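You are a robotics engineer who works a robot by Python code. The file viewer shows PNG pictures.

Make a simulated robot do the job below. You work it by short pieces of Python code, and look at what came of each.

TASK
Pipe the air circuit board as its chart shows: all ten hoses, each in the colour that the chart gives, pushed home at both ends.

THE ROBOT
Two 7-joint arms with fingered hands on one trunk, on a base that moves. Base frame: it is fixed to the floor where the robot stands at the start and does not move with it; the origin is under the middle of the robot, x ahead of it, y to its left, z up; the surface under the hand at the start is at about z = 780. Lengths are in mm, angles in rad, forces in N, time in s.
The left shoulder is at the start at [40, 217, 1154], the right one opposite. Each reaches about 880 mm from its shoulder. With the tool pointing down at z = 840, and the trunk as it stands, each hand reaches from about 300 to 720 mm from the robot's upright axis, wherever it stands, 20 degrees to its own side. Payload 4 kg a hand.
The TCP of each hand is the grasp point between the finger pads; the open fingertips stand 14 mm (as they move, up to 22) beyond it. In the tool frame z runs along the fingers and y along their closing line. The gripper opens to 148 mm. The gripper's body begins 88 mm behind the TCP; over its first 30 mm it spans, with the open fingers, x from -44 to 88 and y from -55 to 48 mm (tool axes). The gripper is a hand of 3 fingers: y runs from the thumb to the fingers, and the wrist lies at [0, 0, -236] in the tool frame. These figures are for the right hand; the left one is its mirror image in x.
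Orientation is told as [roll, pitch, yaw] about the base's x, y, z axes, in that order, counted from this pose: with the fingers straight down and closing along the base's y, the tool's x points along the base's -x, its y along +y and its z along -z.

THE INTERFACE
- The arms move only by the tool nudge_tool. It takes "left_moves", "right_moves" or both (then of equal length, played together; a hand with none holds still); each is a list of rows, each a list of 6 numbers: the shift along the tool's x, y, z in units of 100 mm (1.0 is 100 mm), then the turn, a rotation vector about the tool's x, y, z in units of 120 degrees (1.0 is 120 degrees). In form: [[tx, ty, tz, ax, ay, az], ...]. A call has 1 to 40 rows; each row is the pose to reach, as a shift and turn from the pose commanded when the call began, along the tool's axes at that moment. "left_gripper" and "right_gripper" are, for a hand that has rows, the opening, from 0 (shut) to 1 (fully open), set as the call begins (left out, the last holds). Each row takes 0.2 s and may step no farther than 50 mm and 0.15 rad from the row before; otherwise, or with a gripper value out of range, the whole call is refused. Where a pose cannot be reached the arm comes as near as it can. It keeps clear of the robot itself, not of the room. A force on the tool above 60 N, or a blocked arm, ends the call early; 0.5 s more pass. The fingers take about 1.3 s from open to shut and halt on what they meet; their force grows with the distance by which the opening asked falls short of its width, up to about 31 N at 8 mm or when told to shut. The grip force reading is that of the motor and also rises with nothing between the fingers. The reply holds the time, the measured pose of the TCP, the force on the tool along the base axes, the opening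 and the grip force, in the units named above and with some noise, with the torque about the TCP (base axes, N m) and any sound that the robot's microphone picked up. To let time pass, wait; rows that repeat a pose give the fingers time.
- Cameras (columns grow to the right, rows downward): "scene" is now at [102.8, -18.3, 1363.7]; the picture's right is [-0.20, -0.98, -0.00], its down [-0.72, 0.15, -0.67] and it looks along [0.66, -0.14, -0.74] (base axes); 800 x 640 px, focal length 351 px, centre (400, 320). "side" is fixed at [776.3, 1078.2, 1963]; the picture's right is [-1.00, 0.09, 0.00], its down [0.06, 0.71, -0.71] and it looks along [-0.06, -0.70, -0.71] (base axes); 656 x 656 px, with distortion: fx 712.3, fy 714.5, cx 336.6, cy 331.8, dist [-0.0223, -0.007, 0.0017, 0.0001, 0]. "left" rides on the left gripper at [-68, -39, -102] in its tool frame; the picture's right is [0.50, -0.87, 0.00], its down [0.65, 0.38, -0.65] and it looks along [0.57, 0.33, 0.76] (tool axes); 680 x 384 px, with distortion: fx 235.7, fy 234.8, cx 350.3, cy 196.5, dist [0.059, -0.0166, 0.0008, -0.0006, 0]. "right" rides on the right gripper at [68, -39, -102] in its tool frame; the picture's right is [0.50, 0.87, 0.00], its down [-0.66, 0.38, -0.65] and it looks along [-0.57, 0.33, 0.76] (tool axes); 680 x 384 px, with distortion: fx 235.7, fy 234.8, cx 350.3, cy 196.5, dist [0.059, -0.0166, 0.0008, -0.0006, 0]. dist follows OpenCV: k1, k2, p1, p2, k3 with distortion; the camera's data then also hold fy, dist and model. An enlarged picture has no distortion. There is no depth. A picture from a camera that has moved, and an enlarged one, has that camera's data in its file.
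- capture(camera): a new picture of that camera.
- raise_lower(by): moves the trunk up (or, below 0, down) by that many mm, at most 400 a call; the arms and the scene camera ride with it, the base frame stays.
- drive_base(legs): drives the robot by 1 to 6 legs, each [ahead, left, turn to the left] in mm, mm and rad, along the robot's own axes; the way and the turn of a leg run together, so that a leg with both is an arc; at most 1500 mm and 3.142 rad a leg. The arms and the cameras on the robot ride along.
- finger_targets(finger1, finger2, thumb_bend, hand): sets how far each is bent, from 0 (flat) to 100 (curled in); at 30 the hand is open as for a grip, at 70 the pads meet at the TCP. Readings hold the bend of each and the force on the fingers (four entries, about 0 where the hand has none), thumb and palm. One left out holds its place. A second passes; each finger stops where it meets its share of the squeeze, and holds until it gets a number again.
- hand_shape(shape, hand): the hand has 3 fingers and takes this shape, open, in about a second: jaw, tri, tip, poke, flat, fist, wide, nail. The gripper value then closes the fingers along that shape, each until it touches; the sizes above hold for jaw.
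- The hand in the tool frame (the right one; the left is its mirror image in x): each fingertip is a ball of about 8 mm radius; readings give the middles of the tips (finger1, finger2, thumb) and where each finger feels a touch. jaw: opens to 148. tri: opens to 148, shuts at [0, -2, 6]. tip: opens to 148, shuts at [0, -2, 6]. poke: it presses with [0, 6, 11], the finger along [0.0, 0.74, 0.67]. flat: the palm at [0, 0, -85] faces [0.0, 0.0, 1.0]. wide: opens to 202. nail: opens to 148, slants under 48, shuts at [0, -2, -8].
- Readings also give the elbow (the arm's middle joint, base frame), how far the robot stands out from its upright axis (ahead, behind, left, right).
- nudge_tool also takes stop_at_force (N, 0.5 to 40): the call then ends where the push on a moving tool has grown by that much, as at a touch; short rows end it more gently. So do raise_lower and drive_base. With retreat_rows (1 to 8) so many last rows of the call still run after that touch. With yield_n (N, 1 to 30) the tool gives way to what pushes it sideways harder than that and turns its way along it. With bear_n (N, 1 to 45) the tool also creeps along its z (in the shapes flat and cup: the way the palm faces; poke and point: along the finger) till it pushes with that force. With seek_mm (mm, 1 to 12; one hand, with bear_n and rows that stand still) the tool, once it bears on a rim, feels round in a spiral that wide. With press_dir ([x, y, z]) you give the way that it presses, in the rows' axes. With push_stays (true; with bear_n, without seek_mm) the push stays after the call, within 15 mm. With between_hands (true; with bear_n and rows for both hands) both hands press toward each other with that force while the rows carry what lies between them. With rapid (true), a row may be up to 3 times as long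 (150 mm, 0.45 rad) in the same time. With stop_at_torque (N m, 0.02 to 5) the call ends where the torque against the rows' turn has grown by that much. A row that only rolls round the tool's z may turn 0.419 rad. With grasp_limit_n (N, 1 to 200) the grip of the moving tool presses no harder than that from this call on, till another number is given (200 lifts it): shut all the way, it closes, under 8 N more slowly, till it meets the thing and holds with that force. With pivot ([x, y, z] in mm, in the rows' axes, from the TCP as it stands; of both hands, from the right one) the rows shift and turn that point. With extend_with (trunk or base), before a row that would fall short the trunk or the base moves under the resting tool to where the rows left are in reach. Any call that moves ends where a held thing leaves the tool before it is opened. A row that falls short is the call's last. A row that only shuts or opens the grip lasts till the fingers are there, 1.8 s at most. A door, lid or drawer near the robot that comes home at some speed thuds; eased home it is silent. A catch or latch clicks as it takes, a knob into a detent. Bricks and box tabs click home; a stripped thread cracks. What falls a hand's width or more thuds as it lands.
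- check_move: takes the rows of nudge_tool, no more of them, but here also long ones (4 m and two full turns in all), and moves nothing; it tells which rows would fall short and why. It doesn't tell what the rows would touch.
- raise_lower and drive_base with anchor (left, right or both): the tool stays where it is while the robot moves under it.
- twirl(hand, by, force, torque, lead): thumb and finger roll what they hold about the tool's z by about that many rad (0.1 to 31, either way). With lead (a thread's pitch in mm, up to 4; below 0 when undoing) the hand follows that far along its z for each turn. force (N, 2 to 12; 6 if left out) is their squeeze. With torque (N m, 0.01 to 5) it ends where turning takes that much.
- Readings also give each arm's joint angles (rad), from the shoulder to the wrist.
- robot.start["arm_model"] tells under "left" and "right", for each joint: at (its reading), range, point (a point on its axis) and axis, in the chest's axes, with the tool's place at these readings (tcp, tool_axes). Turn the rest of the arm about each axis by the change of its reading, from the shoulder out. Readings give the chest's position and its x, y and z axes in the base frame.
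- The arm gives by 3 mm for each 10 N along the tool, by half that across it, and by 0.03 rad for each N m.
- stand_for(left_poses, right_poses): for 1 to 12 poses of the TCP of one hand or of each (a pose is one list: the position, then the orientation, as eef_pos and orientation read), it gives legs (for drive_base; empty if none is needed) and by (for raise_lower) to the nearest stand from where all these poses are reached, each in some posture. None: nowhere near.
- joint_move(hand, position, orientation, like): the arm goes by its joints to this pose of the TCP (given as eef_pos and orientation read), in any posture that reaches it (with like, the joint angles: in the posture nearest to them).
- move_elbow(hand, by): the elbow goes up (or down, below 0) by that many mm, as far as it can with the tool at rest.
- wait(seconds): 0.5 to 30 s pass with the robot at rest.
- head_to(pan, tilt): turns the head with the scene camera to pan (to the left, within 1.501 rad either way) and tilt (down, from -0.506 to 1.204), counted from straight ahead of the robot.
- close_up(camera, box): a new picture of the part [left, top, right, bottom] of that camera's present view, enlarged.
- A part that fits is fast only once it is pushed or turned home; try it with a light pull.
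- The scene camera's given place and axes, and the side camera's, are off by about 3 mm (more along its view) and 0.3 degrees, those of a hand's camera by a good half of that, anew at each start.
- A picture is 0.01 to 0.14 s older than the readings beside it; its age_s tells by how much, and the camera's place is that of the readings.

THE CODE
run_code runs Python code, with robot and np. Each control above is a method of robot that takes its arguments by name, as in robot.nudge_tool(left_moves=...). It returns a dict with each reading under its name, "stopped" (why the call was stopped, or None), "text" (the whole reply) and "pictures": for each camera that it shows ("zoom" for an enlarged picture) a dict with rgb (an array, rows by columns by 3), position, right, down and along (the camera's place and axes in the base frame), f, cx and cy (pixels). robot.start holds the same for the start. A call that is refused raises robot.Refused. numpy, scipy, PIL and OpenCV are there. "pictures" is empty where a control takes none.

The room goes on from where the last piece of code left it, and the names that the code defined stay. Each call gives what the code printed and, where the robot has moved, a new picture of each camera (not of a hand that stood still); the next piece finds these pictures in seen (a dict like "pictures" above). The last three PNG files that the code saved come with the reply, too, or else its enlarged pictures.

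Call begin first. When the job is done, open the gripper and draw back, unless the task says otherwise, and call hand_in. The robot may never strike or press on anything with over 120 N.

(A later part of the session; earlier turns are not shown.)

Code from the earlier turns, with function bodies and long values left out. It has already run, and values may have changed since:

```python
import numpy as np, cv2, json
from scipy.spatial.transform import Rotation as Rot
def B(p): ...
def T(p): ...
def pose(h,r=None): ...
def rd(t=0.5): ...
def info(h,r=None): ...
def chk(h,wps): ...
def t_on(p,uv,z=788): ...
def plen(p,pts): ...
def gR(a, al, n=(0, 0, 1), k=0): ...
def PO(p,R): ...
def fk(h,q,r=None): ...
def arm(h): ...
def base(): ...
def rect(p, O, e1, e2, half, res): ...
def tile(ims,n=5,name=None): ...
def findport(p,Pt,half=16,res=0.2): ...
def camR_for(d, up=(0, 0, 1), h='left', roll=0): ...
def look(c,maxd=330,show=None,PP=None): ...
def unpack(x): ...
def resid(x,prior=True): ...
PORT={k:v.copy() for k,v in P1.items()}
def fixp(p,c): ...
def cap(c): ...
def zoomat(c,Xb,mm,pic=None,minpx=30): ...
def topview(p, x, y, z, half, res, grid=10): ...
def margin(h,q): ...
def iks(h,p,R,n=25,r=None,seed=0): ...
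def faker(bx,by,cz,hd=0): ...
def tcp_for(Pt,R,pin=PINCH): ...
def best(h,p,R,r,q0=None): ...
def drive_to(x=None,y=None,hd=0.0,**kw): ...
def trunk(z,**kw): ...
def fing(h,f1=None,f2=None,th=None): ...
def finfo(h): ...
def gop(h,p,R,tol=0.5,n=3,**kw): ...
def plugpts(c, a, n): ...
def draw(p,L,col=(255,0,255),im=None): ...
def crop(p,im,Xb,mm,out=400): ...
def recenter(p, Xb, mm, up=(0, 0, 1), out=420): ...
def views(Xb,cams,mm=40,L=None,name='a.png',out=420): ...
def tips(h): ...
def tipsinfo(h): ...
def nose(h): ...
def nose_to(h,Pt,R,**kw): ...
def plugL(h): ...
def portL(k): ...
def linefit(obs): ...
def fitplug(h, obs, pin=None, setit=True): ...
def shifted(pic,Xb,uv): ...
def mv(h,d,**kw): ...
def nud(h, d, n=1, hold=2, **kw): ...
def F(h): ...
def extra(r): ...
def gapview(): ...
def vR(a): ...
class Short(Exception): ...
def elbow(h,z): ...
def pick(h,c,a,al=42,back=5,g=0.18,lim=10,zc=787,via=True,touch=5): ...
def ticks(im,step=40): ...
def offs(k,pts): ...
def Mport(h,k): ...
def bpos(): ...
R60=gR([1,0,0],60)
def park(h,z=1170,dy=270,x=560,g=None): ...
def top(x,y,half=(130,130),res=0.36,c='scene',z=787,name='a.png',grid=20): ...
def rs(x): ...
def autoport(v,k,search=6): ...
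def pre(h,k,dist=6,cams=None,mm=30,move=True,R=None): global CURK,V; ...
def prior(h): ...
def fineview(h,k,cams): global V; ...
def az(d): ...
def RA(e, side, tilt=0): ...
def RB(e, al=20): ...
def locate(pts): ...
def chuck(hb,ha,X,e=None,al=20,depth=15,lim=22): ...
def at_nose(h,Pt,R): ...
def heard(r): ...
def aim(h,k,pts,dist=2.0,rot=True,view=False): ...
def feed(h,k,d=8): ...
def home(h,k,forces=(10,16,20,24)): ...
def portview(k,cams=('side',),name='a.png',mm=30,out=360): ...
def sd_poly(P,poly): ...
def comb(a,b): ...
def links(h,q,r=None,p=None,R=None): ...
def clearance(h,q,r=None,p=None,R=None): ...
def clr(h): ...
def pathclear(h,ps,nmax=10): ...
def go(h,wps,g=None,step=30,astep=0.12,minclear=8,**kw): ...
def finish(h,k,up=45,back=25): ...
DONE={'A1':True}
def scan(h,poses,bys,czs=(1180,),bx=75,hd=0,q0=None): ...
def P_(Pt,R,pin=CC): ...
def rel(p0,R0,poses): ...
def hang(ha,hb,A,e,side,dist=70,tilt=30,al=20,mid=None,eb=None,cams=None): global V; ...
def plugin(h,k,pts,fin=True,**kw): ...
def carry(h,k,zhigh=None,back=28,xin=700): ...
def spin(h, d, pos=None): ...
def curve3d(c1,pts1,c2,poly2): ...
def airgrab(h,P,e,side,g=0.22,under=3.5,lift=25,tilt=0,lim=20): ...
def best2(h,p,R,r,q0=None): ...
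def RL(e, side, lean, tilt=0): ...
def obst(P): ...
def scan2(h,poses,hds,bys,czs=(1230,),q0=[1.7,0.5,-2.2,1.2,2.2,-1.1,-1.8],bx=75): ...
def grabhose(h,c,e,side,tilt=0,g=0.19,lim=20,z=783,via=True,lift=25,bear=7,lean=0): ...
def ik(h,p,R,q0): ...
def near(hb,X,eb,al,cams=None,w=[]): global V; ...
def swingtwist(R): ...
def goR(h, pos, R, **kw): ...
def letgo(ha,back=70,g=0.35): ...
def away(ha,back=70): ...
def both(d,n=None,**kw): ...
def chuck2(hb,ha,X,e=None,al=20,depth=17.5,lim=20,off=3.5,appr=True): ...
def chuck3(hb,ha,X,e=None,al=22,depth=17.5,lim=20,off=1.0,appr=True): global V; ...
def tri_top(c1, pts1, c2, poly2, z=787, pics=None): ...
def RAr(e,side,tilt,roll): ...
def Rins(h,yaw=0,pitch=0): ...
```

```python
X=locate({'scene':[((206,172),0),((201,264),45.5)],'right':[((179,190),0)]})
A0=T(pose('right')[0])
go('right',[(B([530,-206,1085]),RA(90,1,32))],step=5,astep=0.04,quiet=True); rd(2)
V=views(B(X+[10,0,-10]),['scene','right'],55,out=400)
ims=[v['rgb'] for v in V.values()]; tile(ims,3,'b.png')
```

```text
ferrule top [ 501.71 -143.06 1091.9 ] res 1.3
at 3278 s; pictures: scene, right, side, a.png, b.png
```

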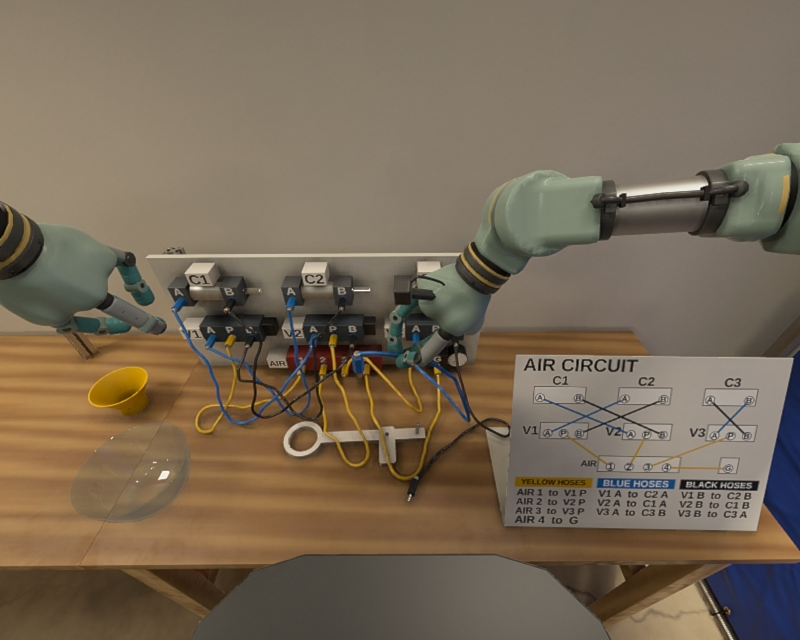

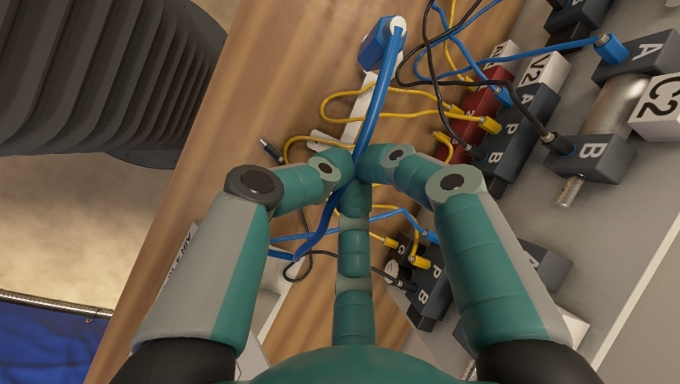

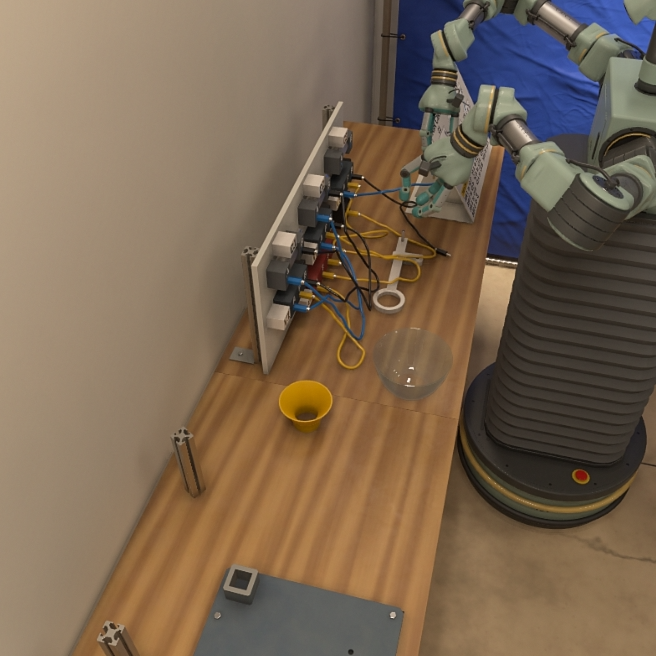

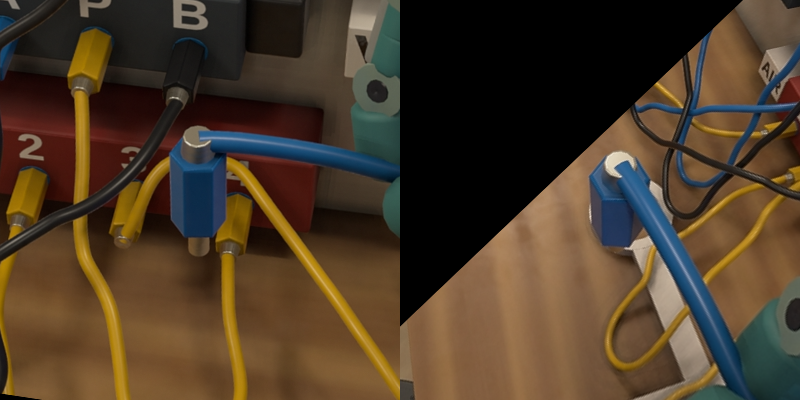

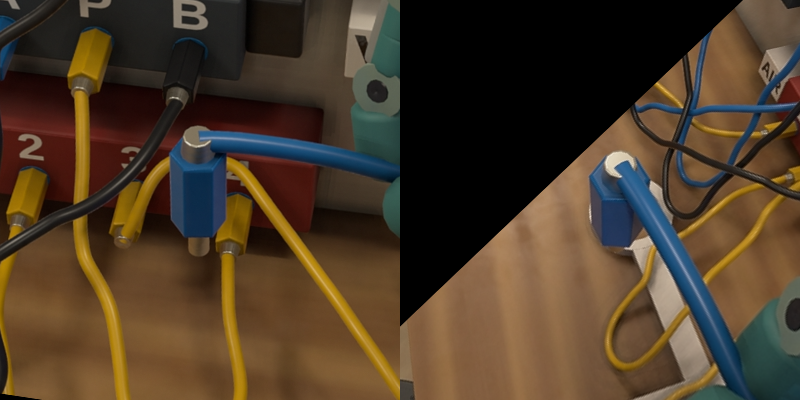

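```python
X=locate({'scene':[((197,136),0),((199,251),45.5)],'right':[((220,164),0)]})
d=X-T(pose('right')[0]); e=np.degrees(np.arctan2(d[1],d[0])); print(e,d)
goR('left',X+az(e)*150+[0,0,45],RB(e,22),g=0.36); near('left',X,e,22,cams=['left','scene','right'])
```

```text
ferrule top [ 517.58 -142.06 1099.07] res 1.4
101.57677509625 [-13.01  63.53  14.27]
left q [2.255, 0.791, -2.093, 2.122, 2.36, -1.124, 0.072] elbow [ 344.  262. 1385.] wrist [ 478.   23. 1333.]
at 3286 s; pictures: scene, left, side, a.png
```

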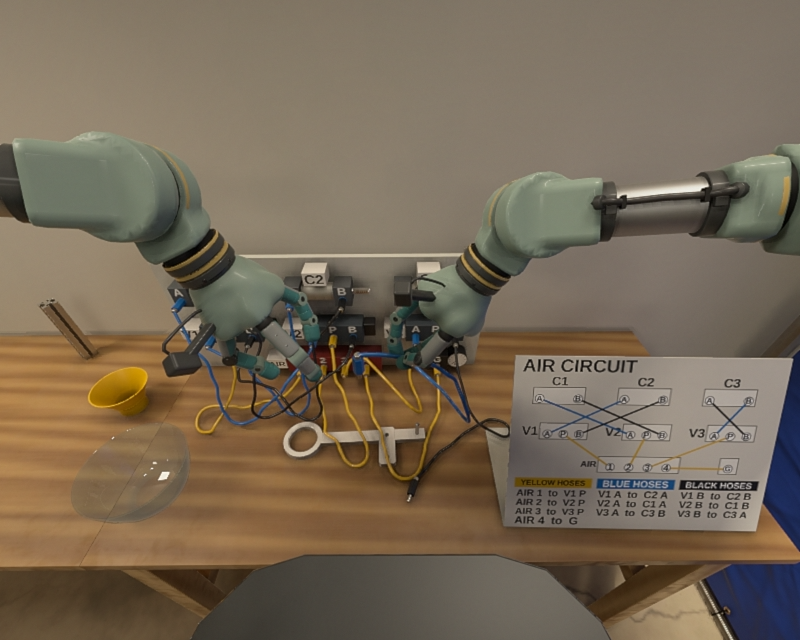

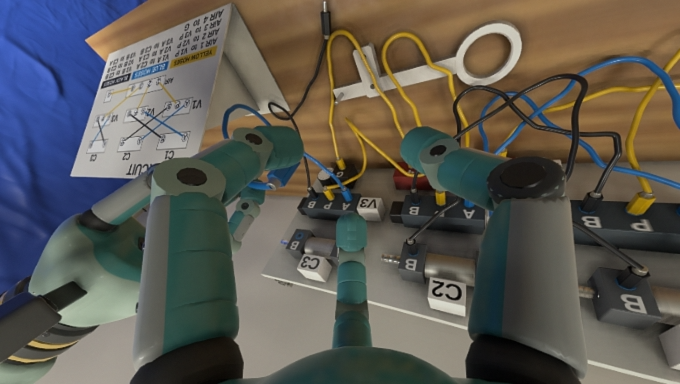

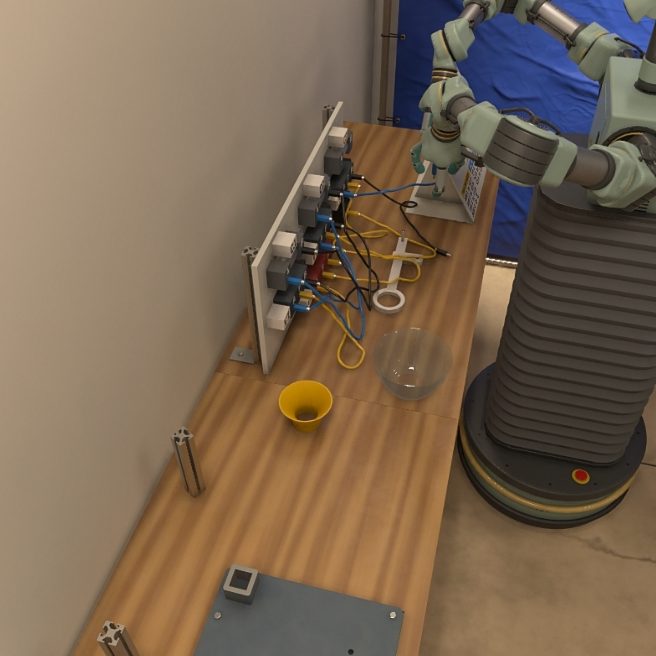

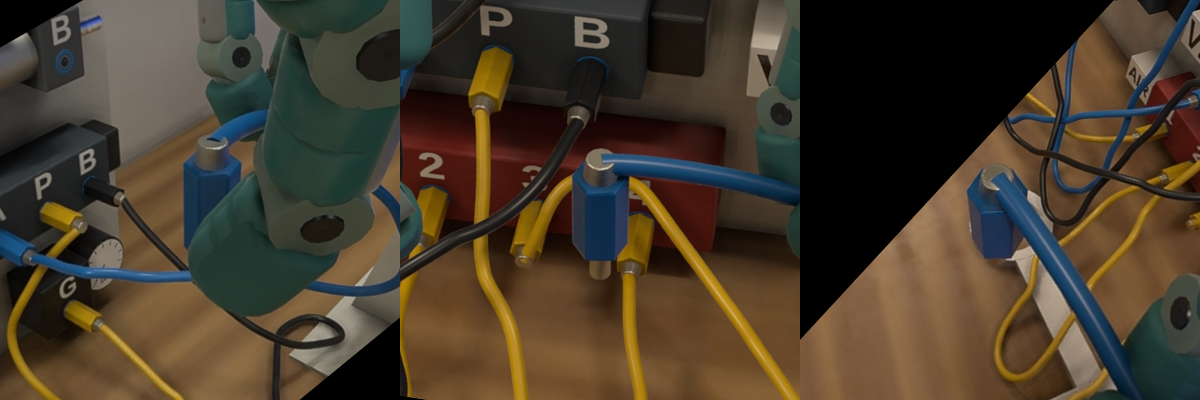

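```python
X=locate({'left':[((212,143),0)],'scene':[((200,158),0),((200,275),45.5)],'right':[((198,177),0)]})
chuck3('left','right',X); print(F('left'),F('right'))
```

```text
ferrule top [ 515.53 -143.46 1101.37] res 1.6
hose azimuth 102 dist 64.0 dz 16.0
left bend [68.0, 68.0, 67.0] tips [[-11.4, 4.3, 5.8], [10.6, 5.1, 5.3], [0.1, -13.9, 6.6]] ff [6.4, 6.9, 0.1, 0.0, 4.2, 0.0] gf 8.4 [('left_touch', [[-5.8, 3.5, 5.6], [6.2, 1.9, 4.5], [0.3, -7.9, 6.4]])]
left bend [68.0, 69.0, 67.0] tips [[-9.9, 6.1, 5.0], [10.6, 4.5, 4.8], [0.6, -11.4, 5.2]] ff [19.0, 19.1, 0.1, 0.1, 16.8, 0.0] gf 20.4 [('left_touch', [[-5.6, 3.3, 5.1], [5.6, 2.6, 5.1], [0.0, -6.9, 6.3]])]
[ 0.13 -1.   -0.02] [-0.06  1.06 -0.14]
at 3297 s; pictures: scene, left, side, a.png
```

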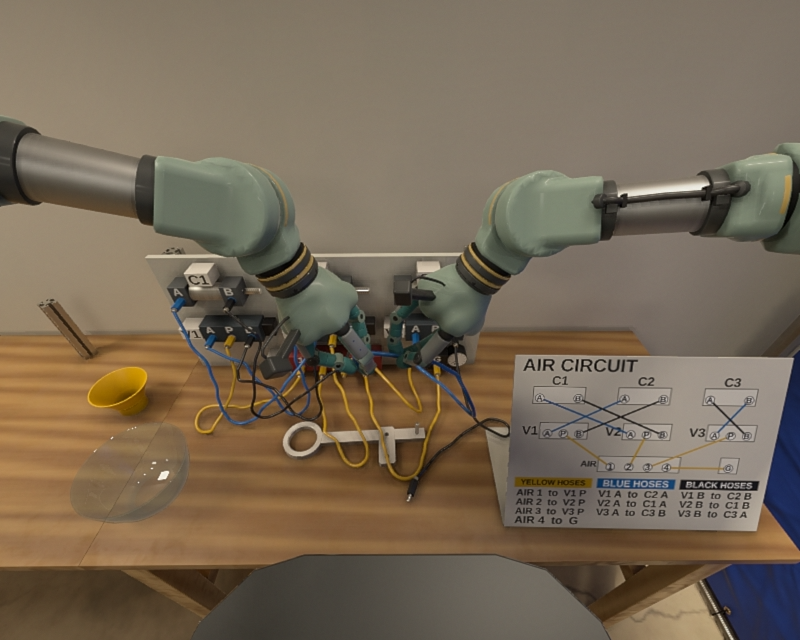

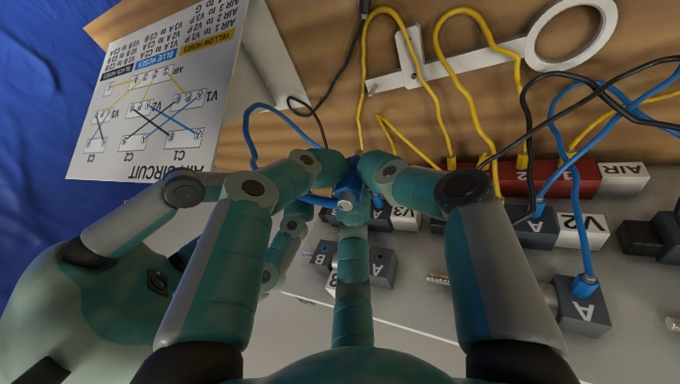

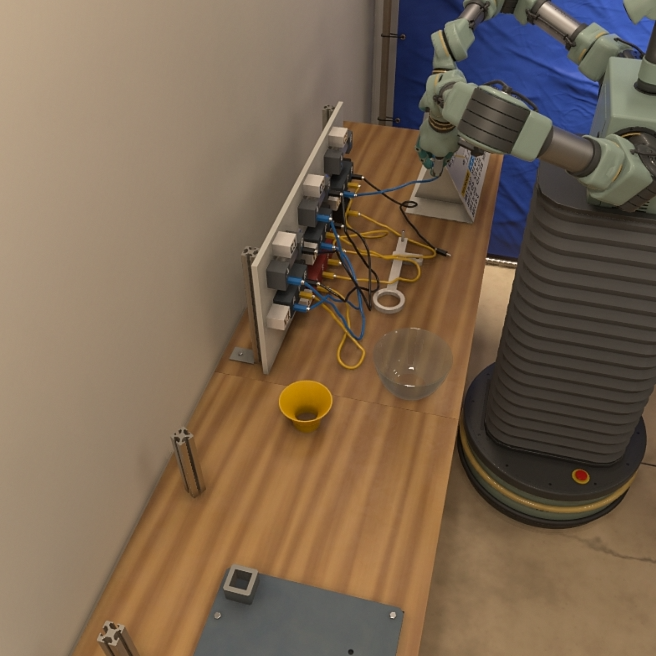

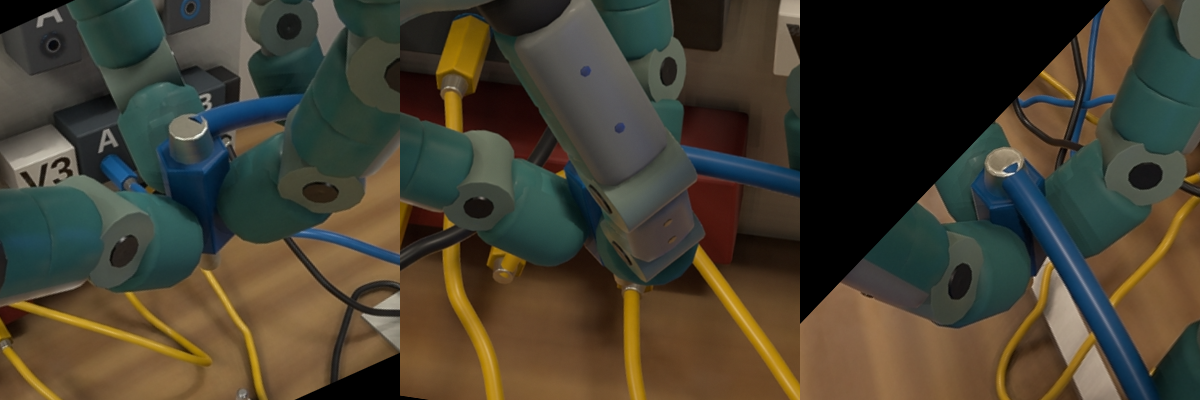

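```python
fitplug('left',[(V['left'],(187,127),46),(V['left'],(210,262),0.4),(V['right'],(204,161),46)],pin=np.array([0,0,5.]))
nud('right',[0,0,0],hold=5,right_gripper=0.28)
p,R=pose('right'); go('right',[(p-R[:,2]*25,R)],quiet=True); nud('right',[0,0,0],hold=4,right_gripper=0.45)
p,R=pose('right'); go('right',[(p-R[:,2]*35,R)],quiet=True); finfo('left'); info('right')
```

```text
nose [ 1.9 -4.3 32.4] ax [ 0.02 -0.24  0.97] world [ 519.46 -149.84 1058.48] [ 0.05 -0.14 -0.99] res 1.44
left bend [68.0, 69.0, 67.0] tips [[-9.9, 6.1, 5.0], [10.6, 4.5, 4.8], [0.6, -11.4, 5.2]] ff [18.9, 18.6, 0.1, 0.1, 17.1, 0.0] gf 19.5 [('left_touch', [[-5.7, 2.9, 5.1], [5.9, 3.6, 4.3], [-0.2, -7.2, 5.9]])]
right T [ 528.4 -237.6 1135.2] z [ 0.    0.53 -0.85] y [ 1. -0.  0.] F [1.  0.2 0. ] w 66.5 gf 0.1 stop None
at 3303 s; pictures: scene, right, side
```

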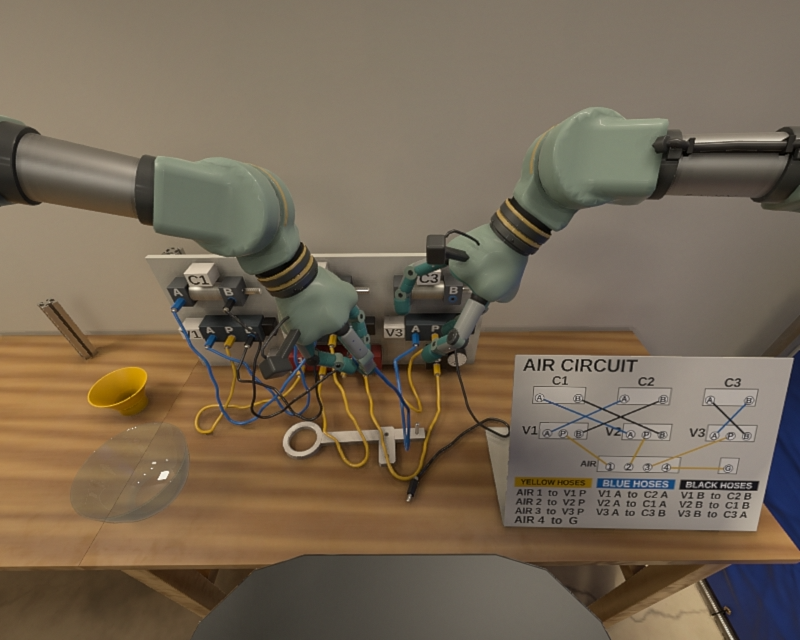

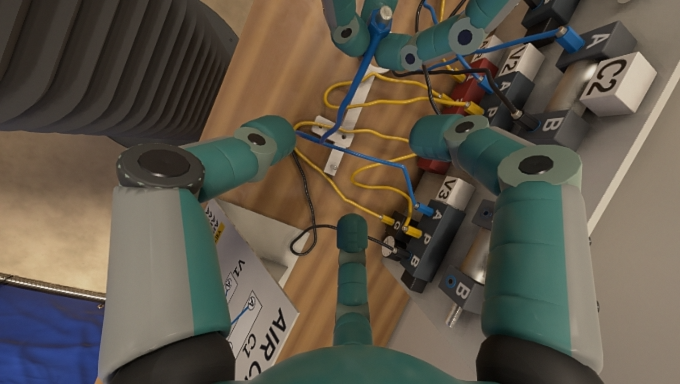

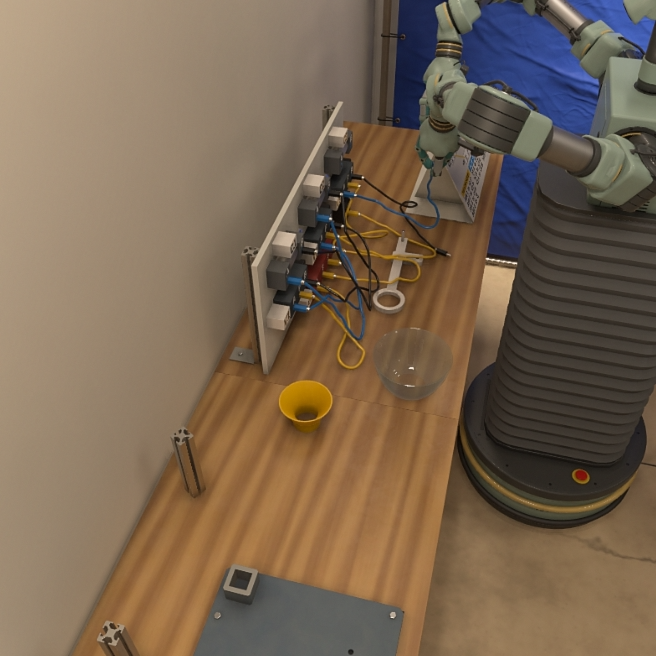

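```python
p,R=pose('right'); Rp=Rot.from_rotvec(B(az(45-90))*np.radians(30)).as_matrix()@gR(az(swingtwist(R)[1]),90)
go('right',[(B([520,-470,1290]),Rp)],quiet=True); clr('right')
drive_to(75,-295,anchor='left'); info('right'); clr('right')
ROLL=-45; h='left'; Ri=Rins(h); print(T(Ri[:,2])); p,R=pose(h); Rm=R@Rot.from_rotvec(Rot.from_matrix(R.T@Ri).as_rotvec()*0.55).as_matrix()
go(h,[at_nose(h,[630,-215,1085],Rm),at_nose(h,[715,-270,1070],Ri)],step=14,astep=0.07,quiet=True); arm(h); clr(h); finfo(h)
V=views(B([690,-270,990]),['left','side','scene'],120,out=400)
```

```text
right clear {}
base [  73.6 -294.8] -0.006 chest z 1223.9
right T [ 516.  -563.8 1291.6] z [ 0.35  0.36 -0.86] y [ 0.93 -0.07  0.35] F [ 0.5 -0.3  0.7] w 66.6 gf 0.0 stop None
right clear {}
[ 0.97 -0.15 -0.18]
left q [1.782, 0.276, -2.211, 2.082, 0.641, -1.826, 0.412] elbow [ 467.    1. 1278.] wrist [ 450. -228. 1118.]
left clear {}
left bend [68.0, 69.0, 67.0] tips [[-9.9, 6.1, 5.0], [10.6, 4.5, 4.8], [0.6, -11.4, 5.2]] ff [18.9, 18.7, 0.0, 0.0, 17.3, 0.1] gf 19.9 [('left_touch', [[-5.6, 3.5, 4.8], [5.9, 3.0, 4.2], [-0.3, -6.8, 6.3]])]
at 3315 s; pictures: scene, right, left, side, a.png
```

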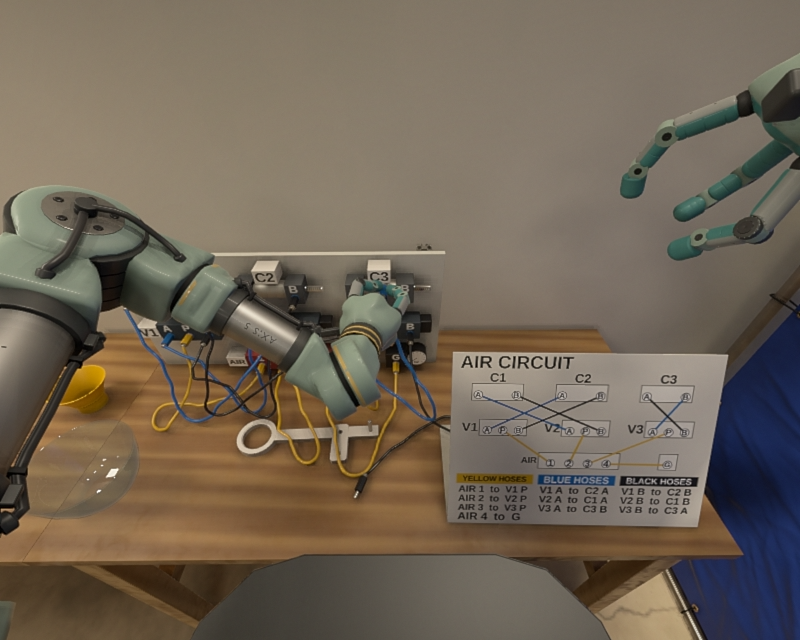

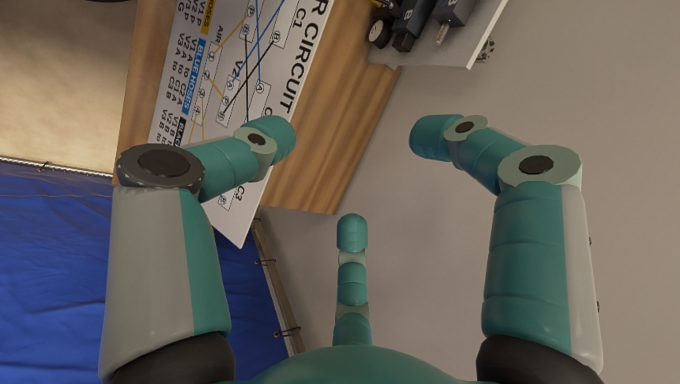

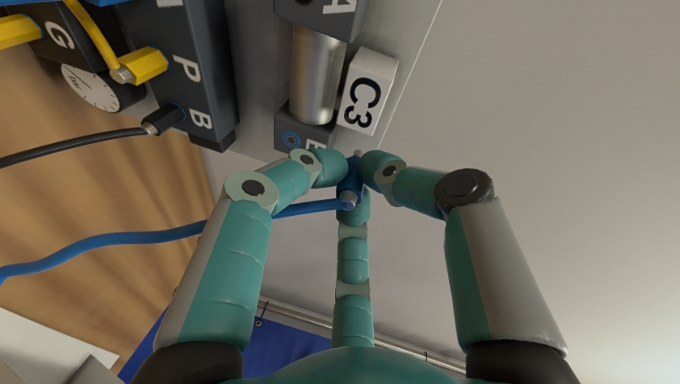

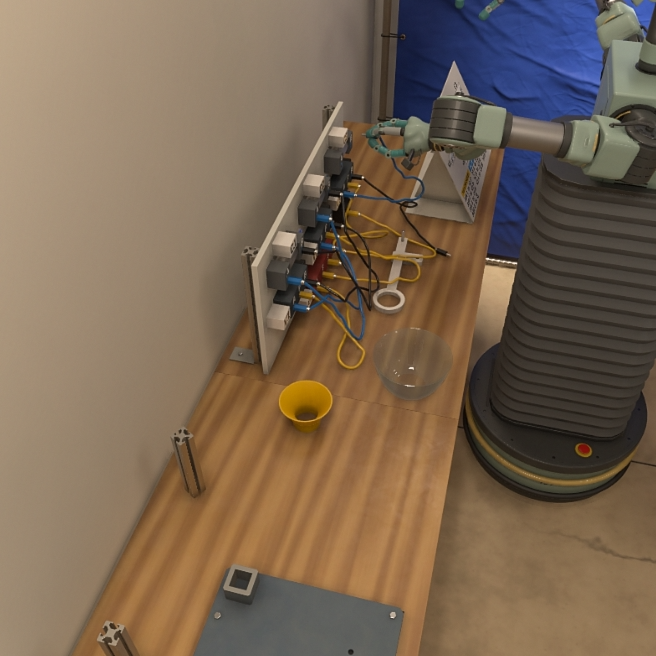

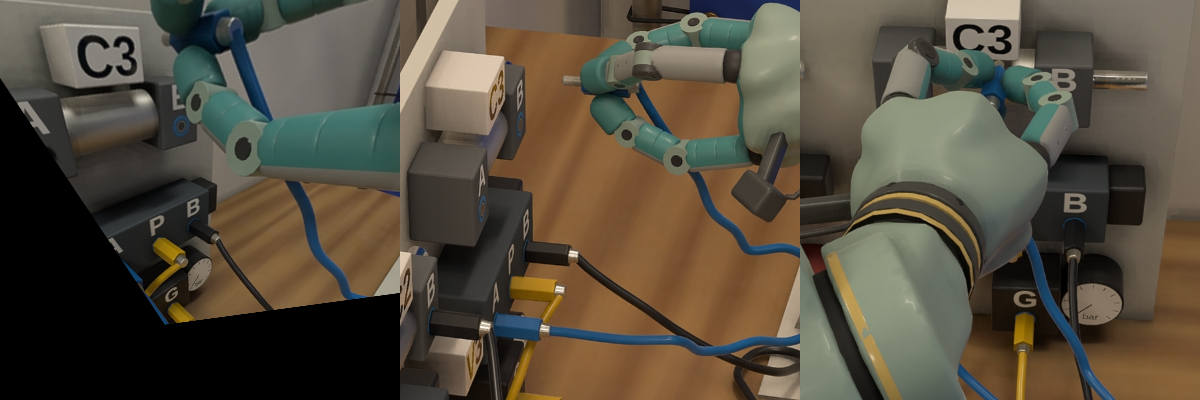

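```python
h='left'; Ri=Rins(h)
go(h,[at_nose(h,[725,-295,1035],Ri),at_nose(h,PORT['C3B']-[15,0,0],Ri)],step=8,astep=0.05,quiet=True); arm(h); clr(h)
pre('left','C3B',8,cams=['left','side','scene'])
```

```text
left q [1.609, 0.182, -2.189, 1.883, 0.546, -1.792, 0.379] elbow [ 477.  -34. 1220.] wrist [ 467. -264. 1061.]
left clear {'chart': (37, 'body')}
left port shift [8. 5.] 0.8 left port [142. 249.] nose [162. 247.] crimp [419. 245.]
side port [ 55. 217.] nose [100. 225.] crimp [459. 267.]
scene port shift [13. -9.] 0.85 scene port [258. 117.] nose [251. 144.] crimp [255. 376.]
at 3320 s; pictures: scene, left, side, a.png
```

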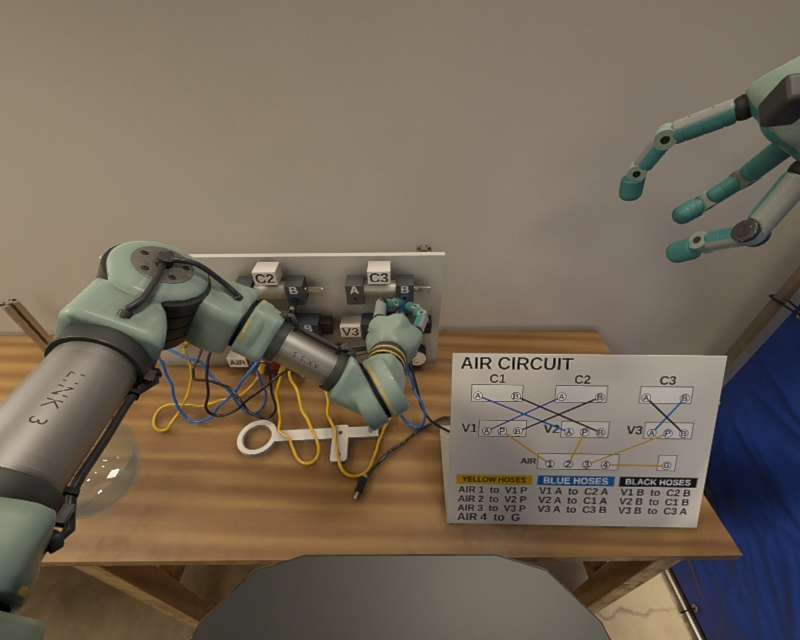

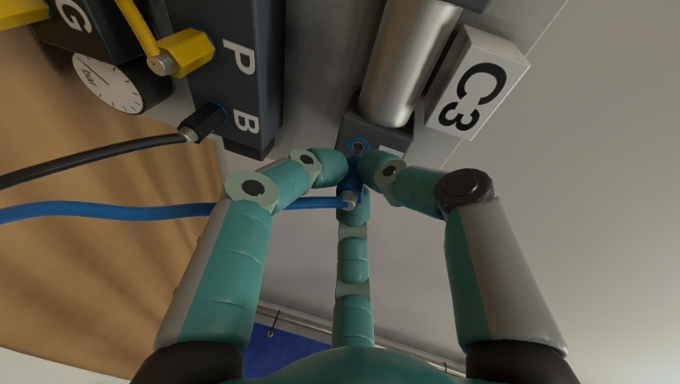

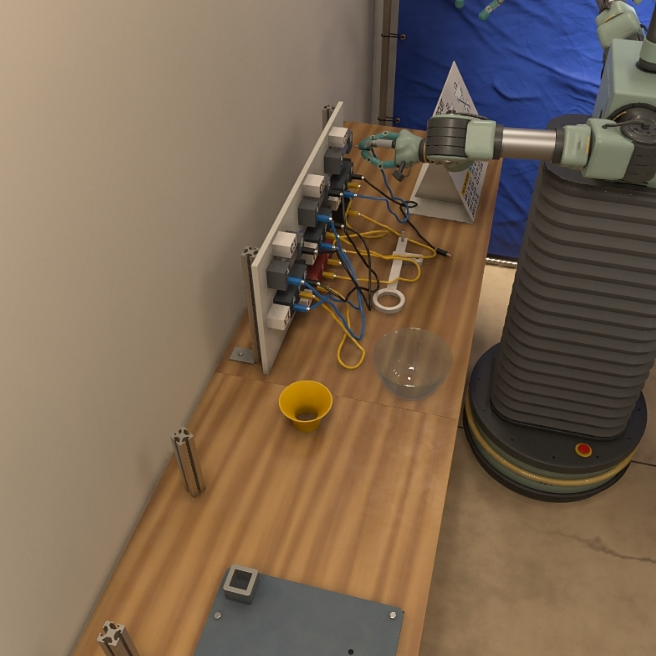

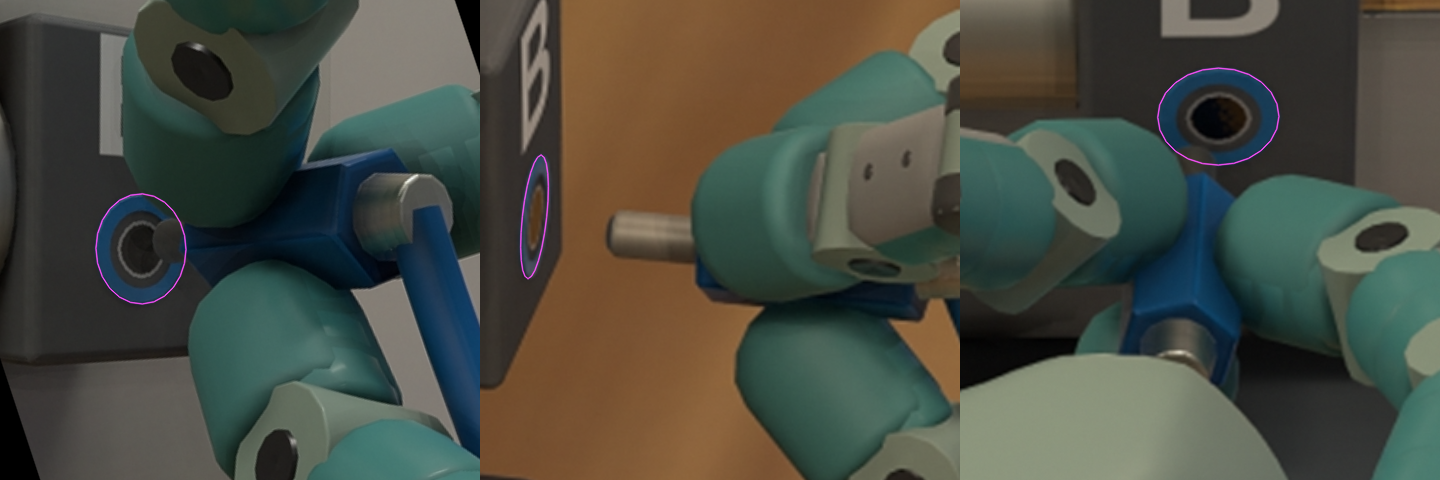

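```python
ok=plugin('left','C3B',{'left':[((171,240),0.4),((425,208),46)],'side':[((130,234),0.4),((218,240),None)],'scene':[((237,160),0.4),((214,382),46)]},fin=False)
clr('left')
```

```text
nose [ 0.9  -5.29 27.59] ax [ 0.03 -0.16  0.99] world [ 736.12 -301.18 1017.36] [ 1.   -0.06 -0.04] res 0.42
tool z [ 0.99 -0.1  -0.13]
left clear {'chart': (36, 'body')}
feed [8.9 0.3 0.3] F [-3.3 -0.  -0. ] None []
10 [ 3.8 -0.7  0.5] [-6.2  0.1  0.4] [-0.01  0.02 -0.02] None []
16 [9.2 0.1 0.1] [-11.4   0.5   0.4] [ 0.02 -0.01  0.02] None ['heard: snap']
snap True
left clear {'chart': (41, 'wrist')}
at 3327 s; pictures: scene, left, side
```

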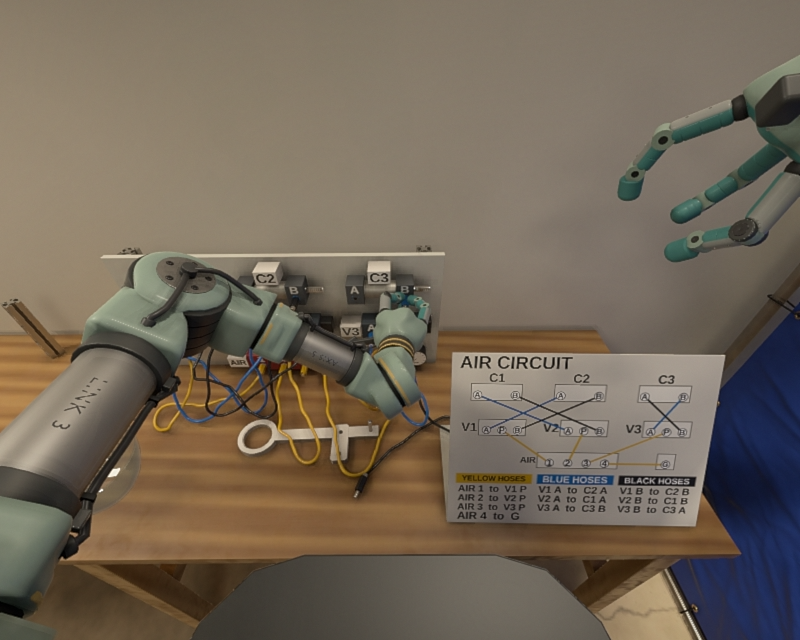

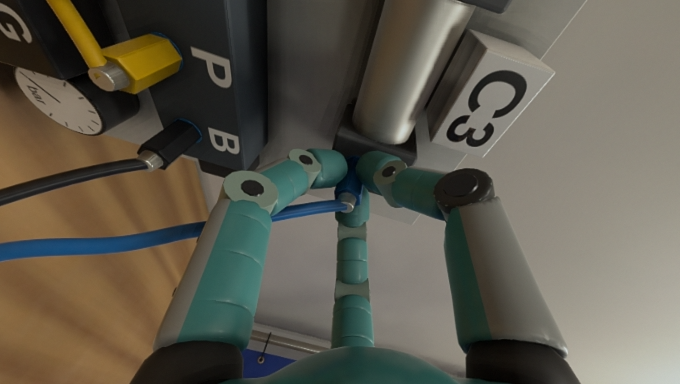

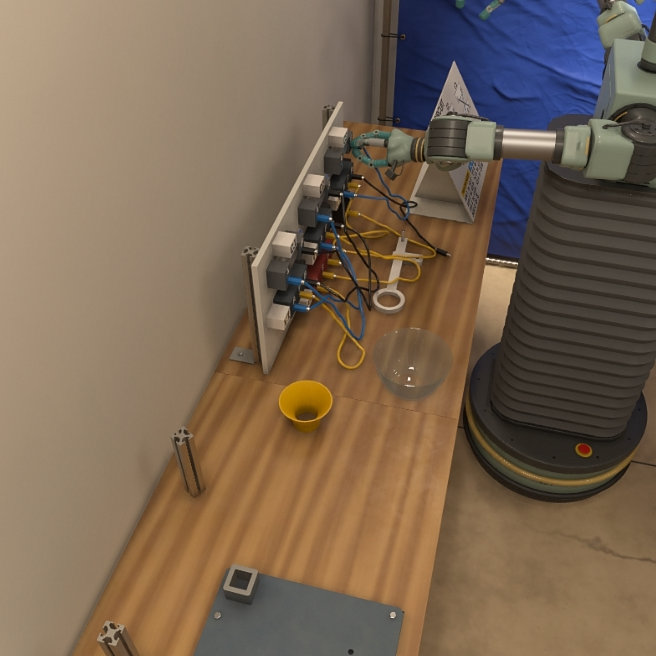

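```python
def finish2(h,k):
    for i in range(8):
        f=F(h)[0]
        if f>3.5: break
        nud(h,[-min(max((5.0-f)/1.9,1.5),7),0,0],n=1,hold=3)
    print('pull',F(h).round(1)); DONE[k]=F(h)[0]>3.5
    nud(h,[F(h)[0]/1.9,0,0],hold=0); nud(h,[0,0,0],hold=4,**{h+'_gripper':0.17})
    nud(h,[-28,1,3],n=3,hold=0); clr(h); nud(h,[-15,14,50],n=5,hold=1); clr(h); print(F(h).round(1),DONE[k])
finish2('left','C3B'); portview('C3B',('side','left','scene'))
```

```text
pull [ 4.6 -0.7 -0.1]
left clear {'chart': (29, 'body')}
left clear {'chart': (50, 'body')}
[0.1 1.6 0.1] True
at 3335 s; pictures: scene, left, side, a.png
```

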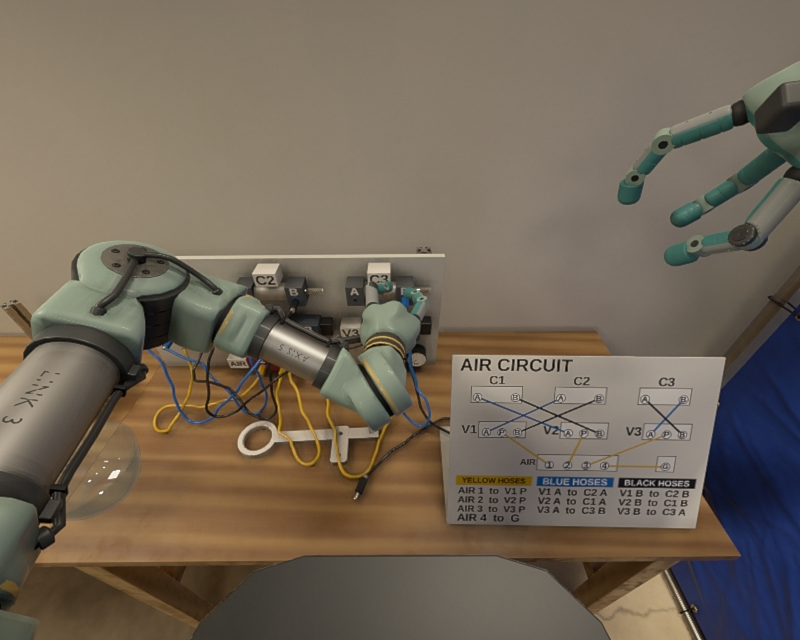

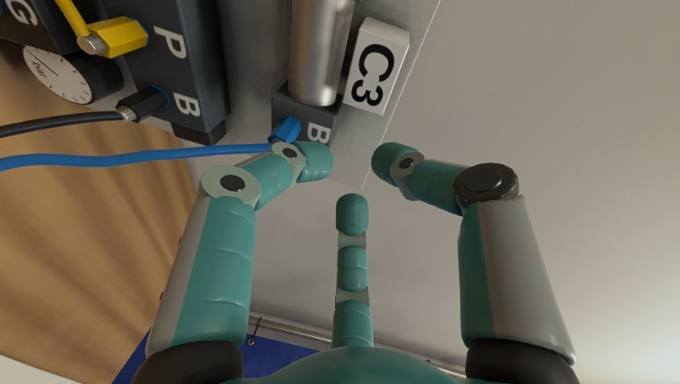

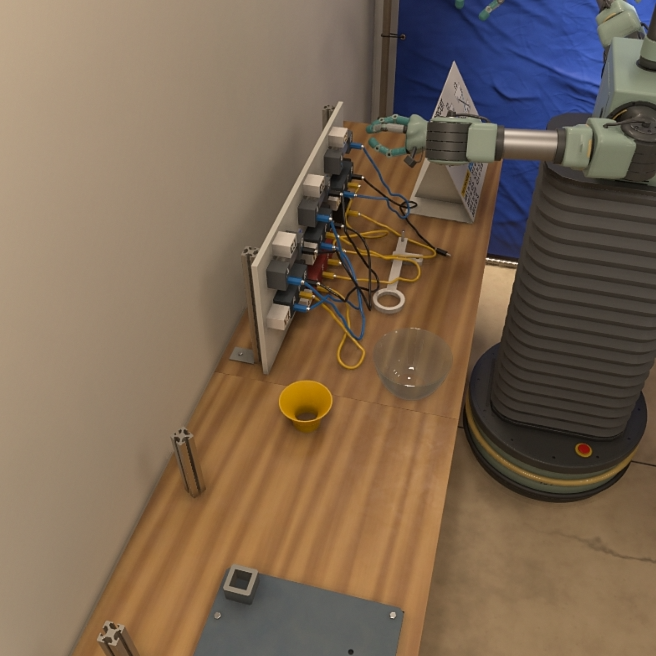

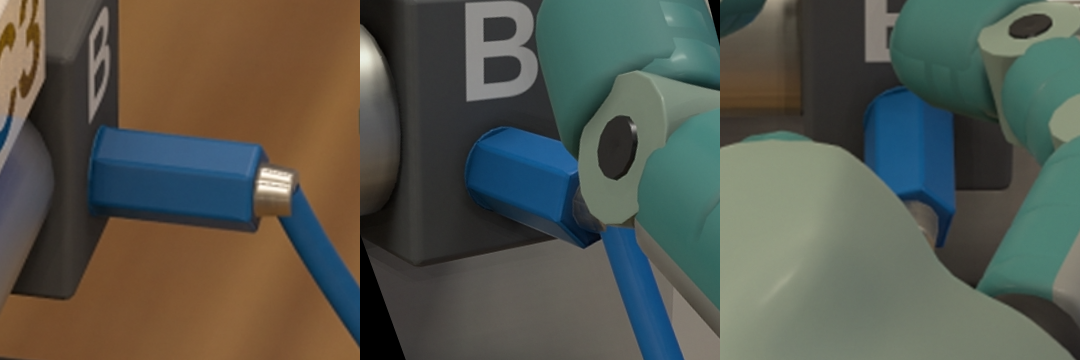

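```python
ROLL=0
nud('left',[-15,35,30],n=4,hold=0); b=bpos()
go('left',[(B([600,-170,1150]),R60),(B([520,b[1]+315,1170]),R60)],quiet=True); info('left'); arm('left')
drive_to(75,-230)
top(570,-270,half=(190,180),res=0.45,c='scene',name='b.png',grid=20)
top(570,-270,half=(190,180),res=0.45,c='side',name='a.png',grid=20)
```

```text
left T [ 521.    17.7 1169.6] z [ 0.5  -0.   -0.87] y [-0.87 -0.01 -0.5 ] F [ 0.4 -0.3  0.1] w 26.4 gf 0.1 stop None
left q [2.501, 1.126, -2.129, 2.262, 2.046, -1.569, -1.583] elbow [ 233.  246. 1358.] wrist [ 398.   21. 1374.]
base [  73.9 -230.4] -0.001 chest z 1223.0
at 3342 s; pictures: scene, right, left, side, b.png, a.png
```

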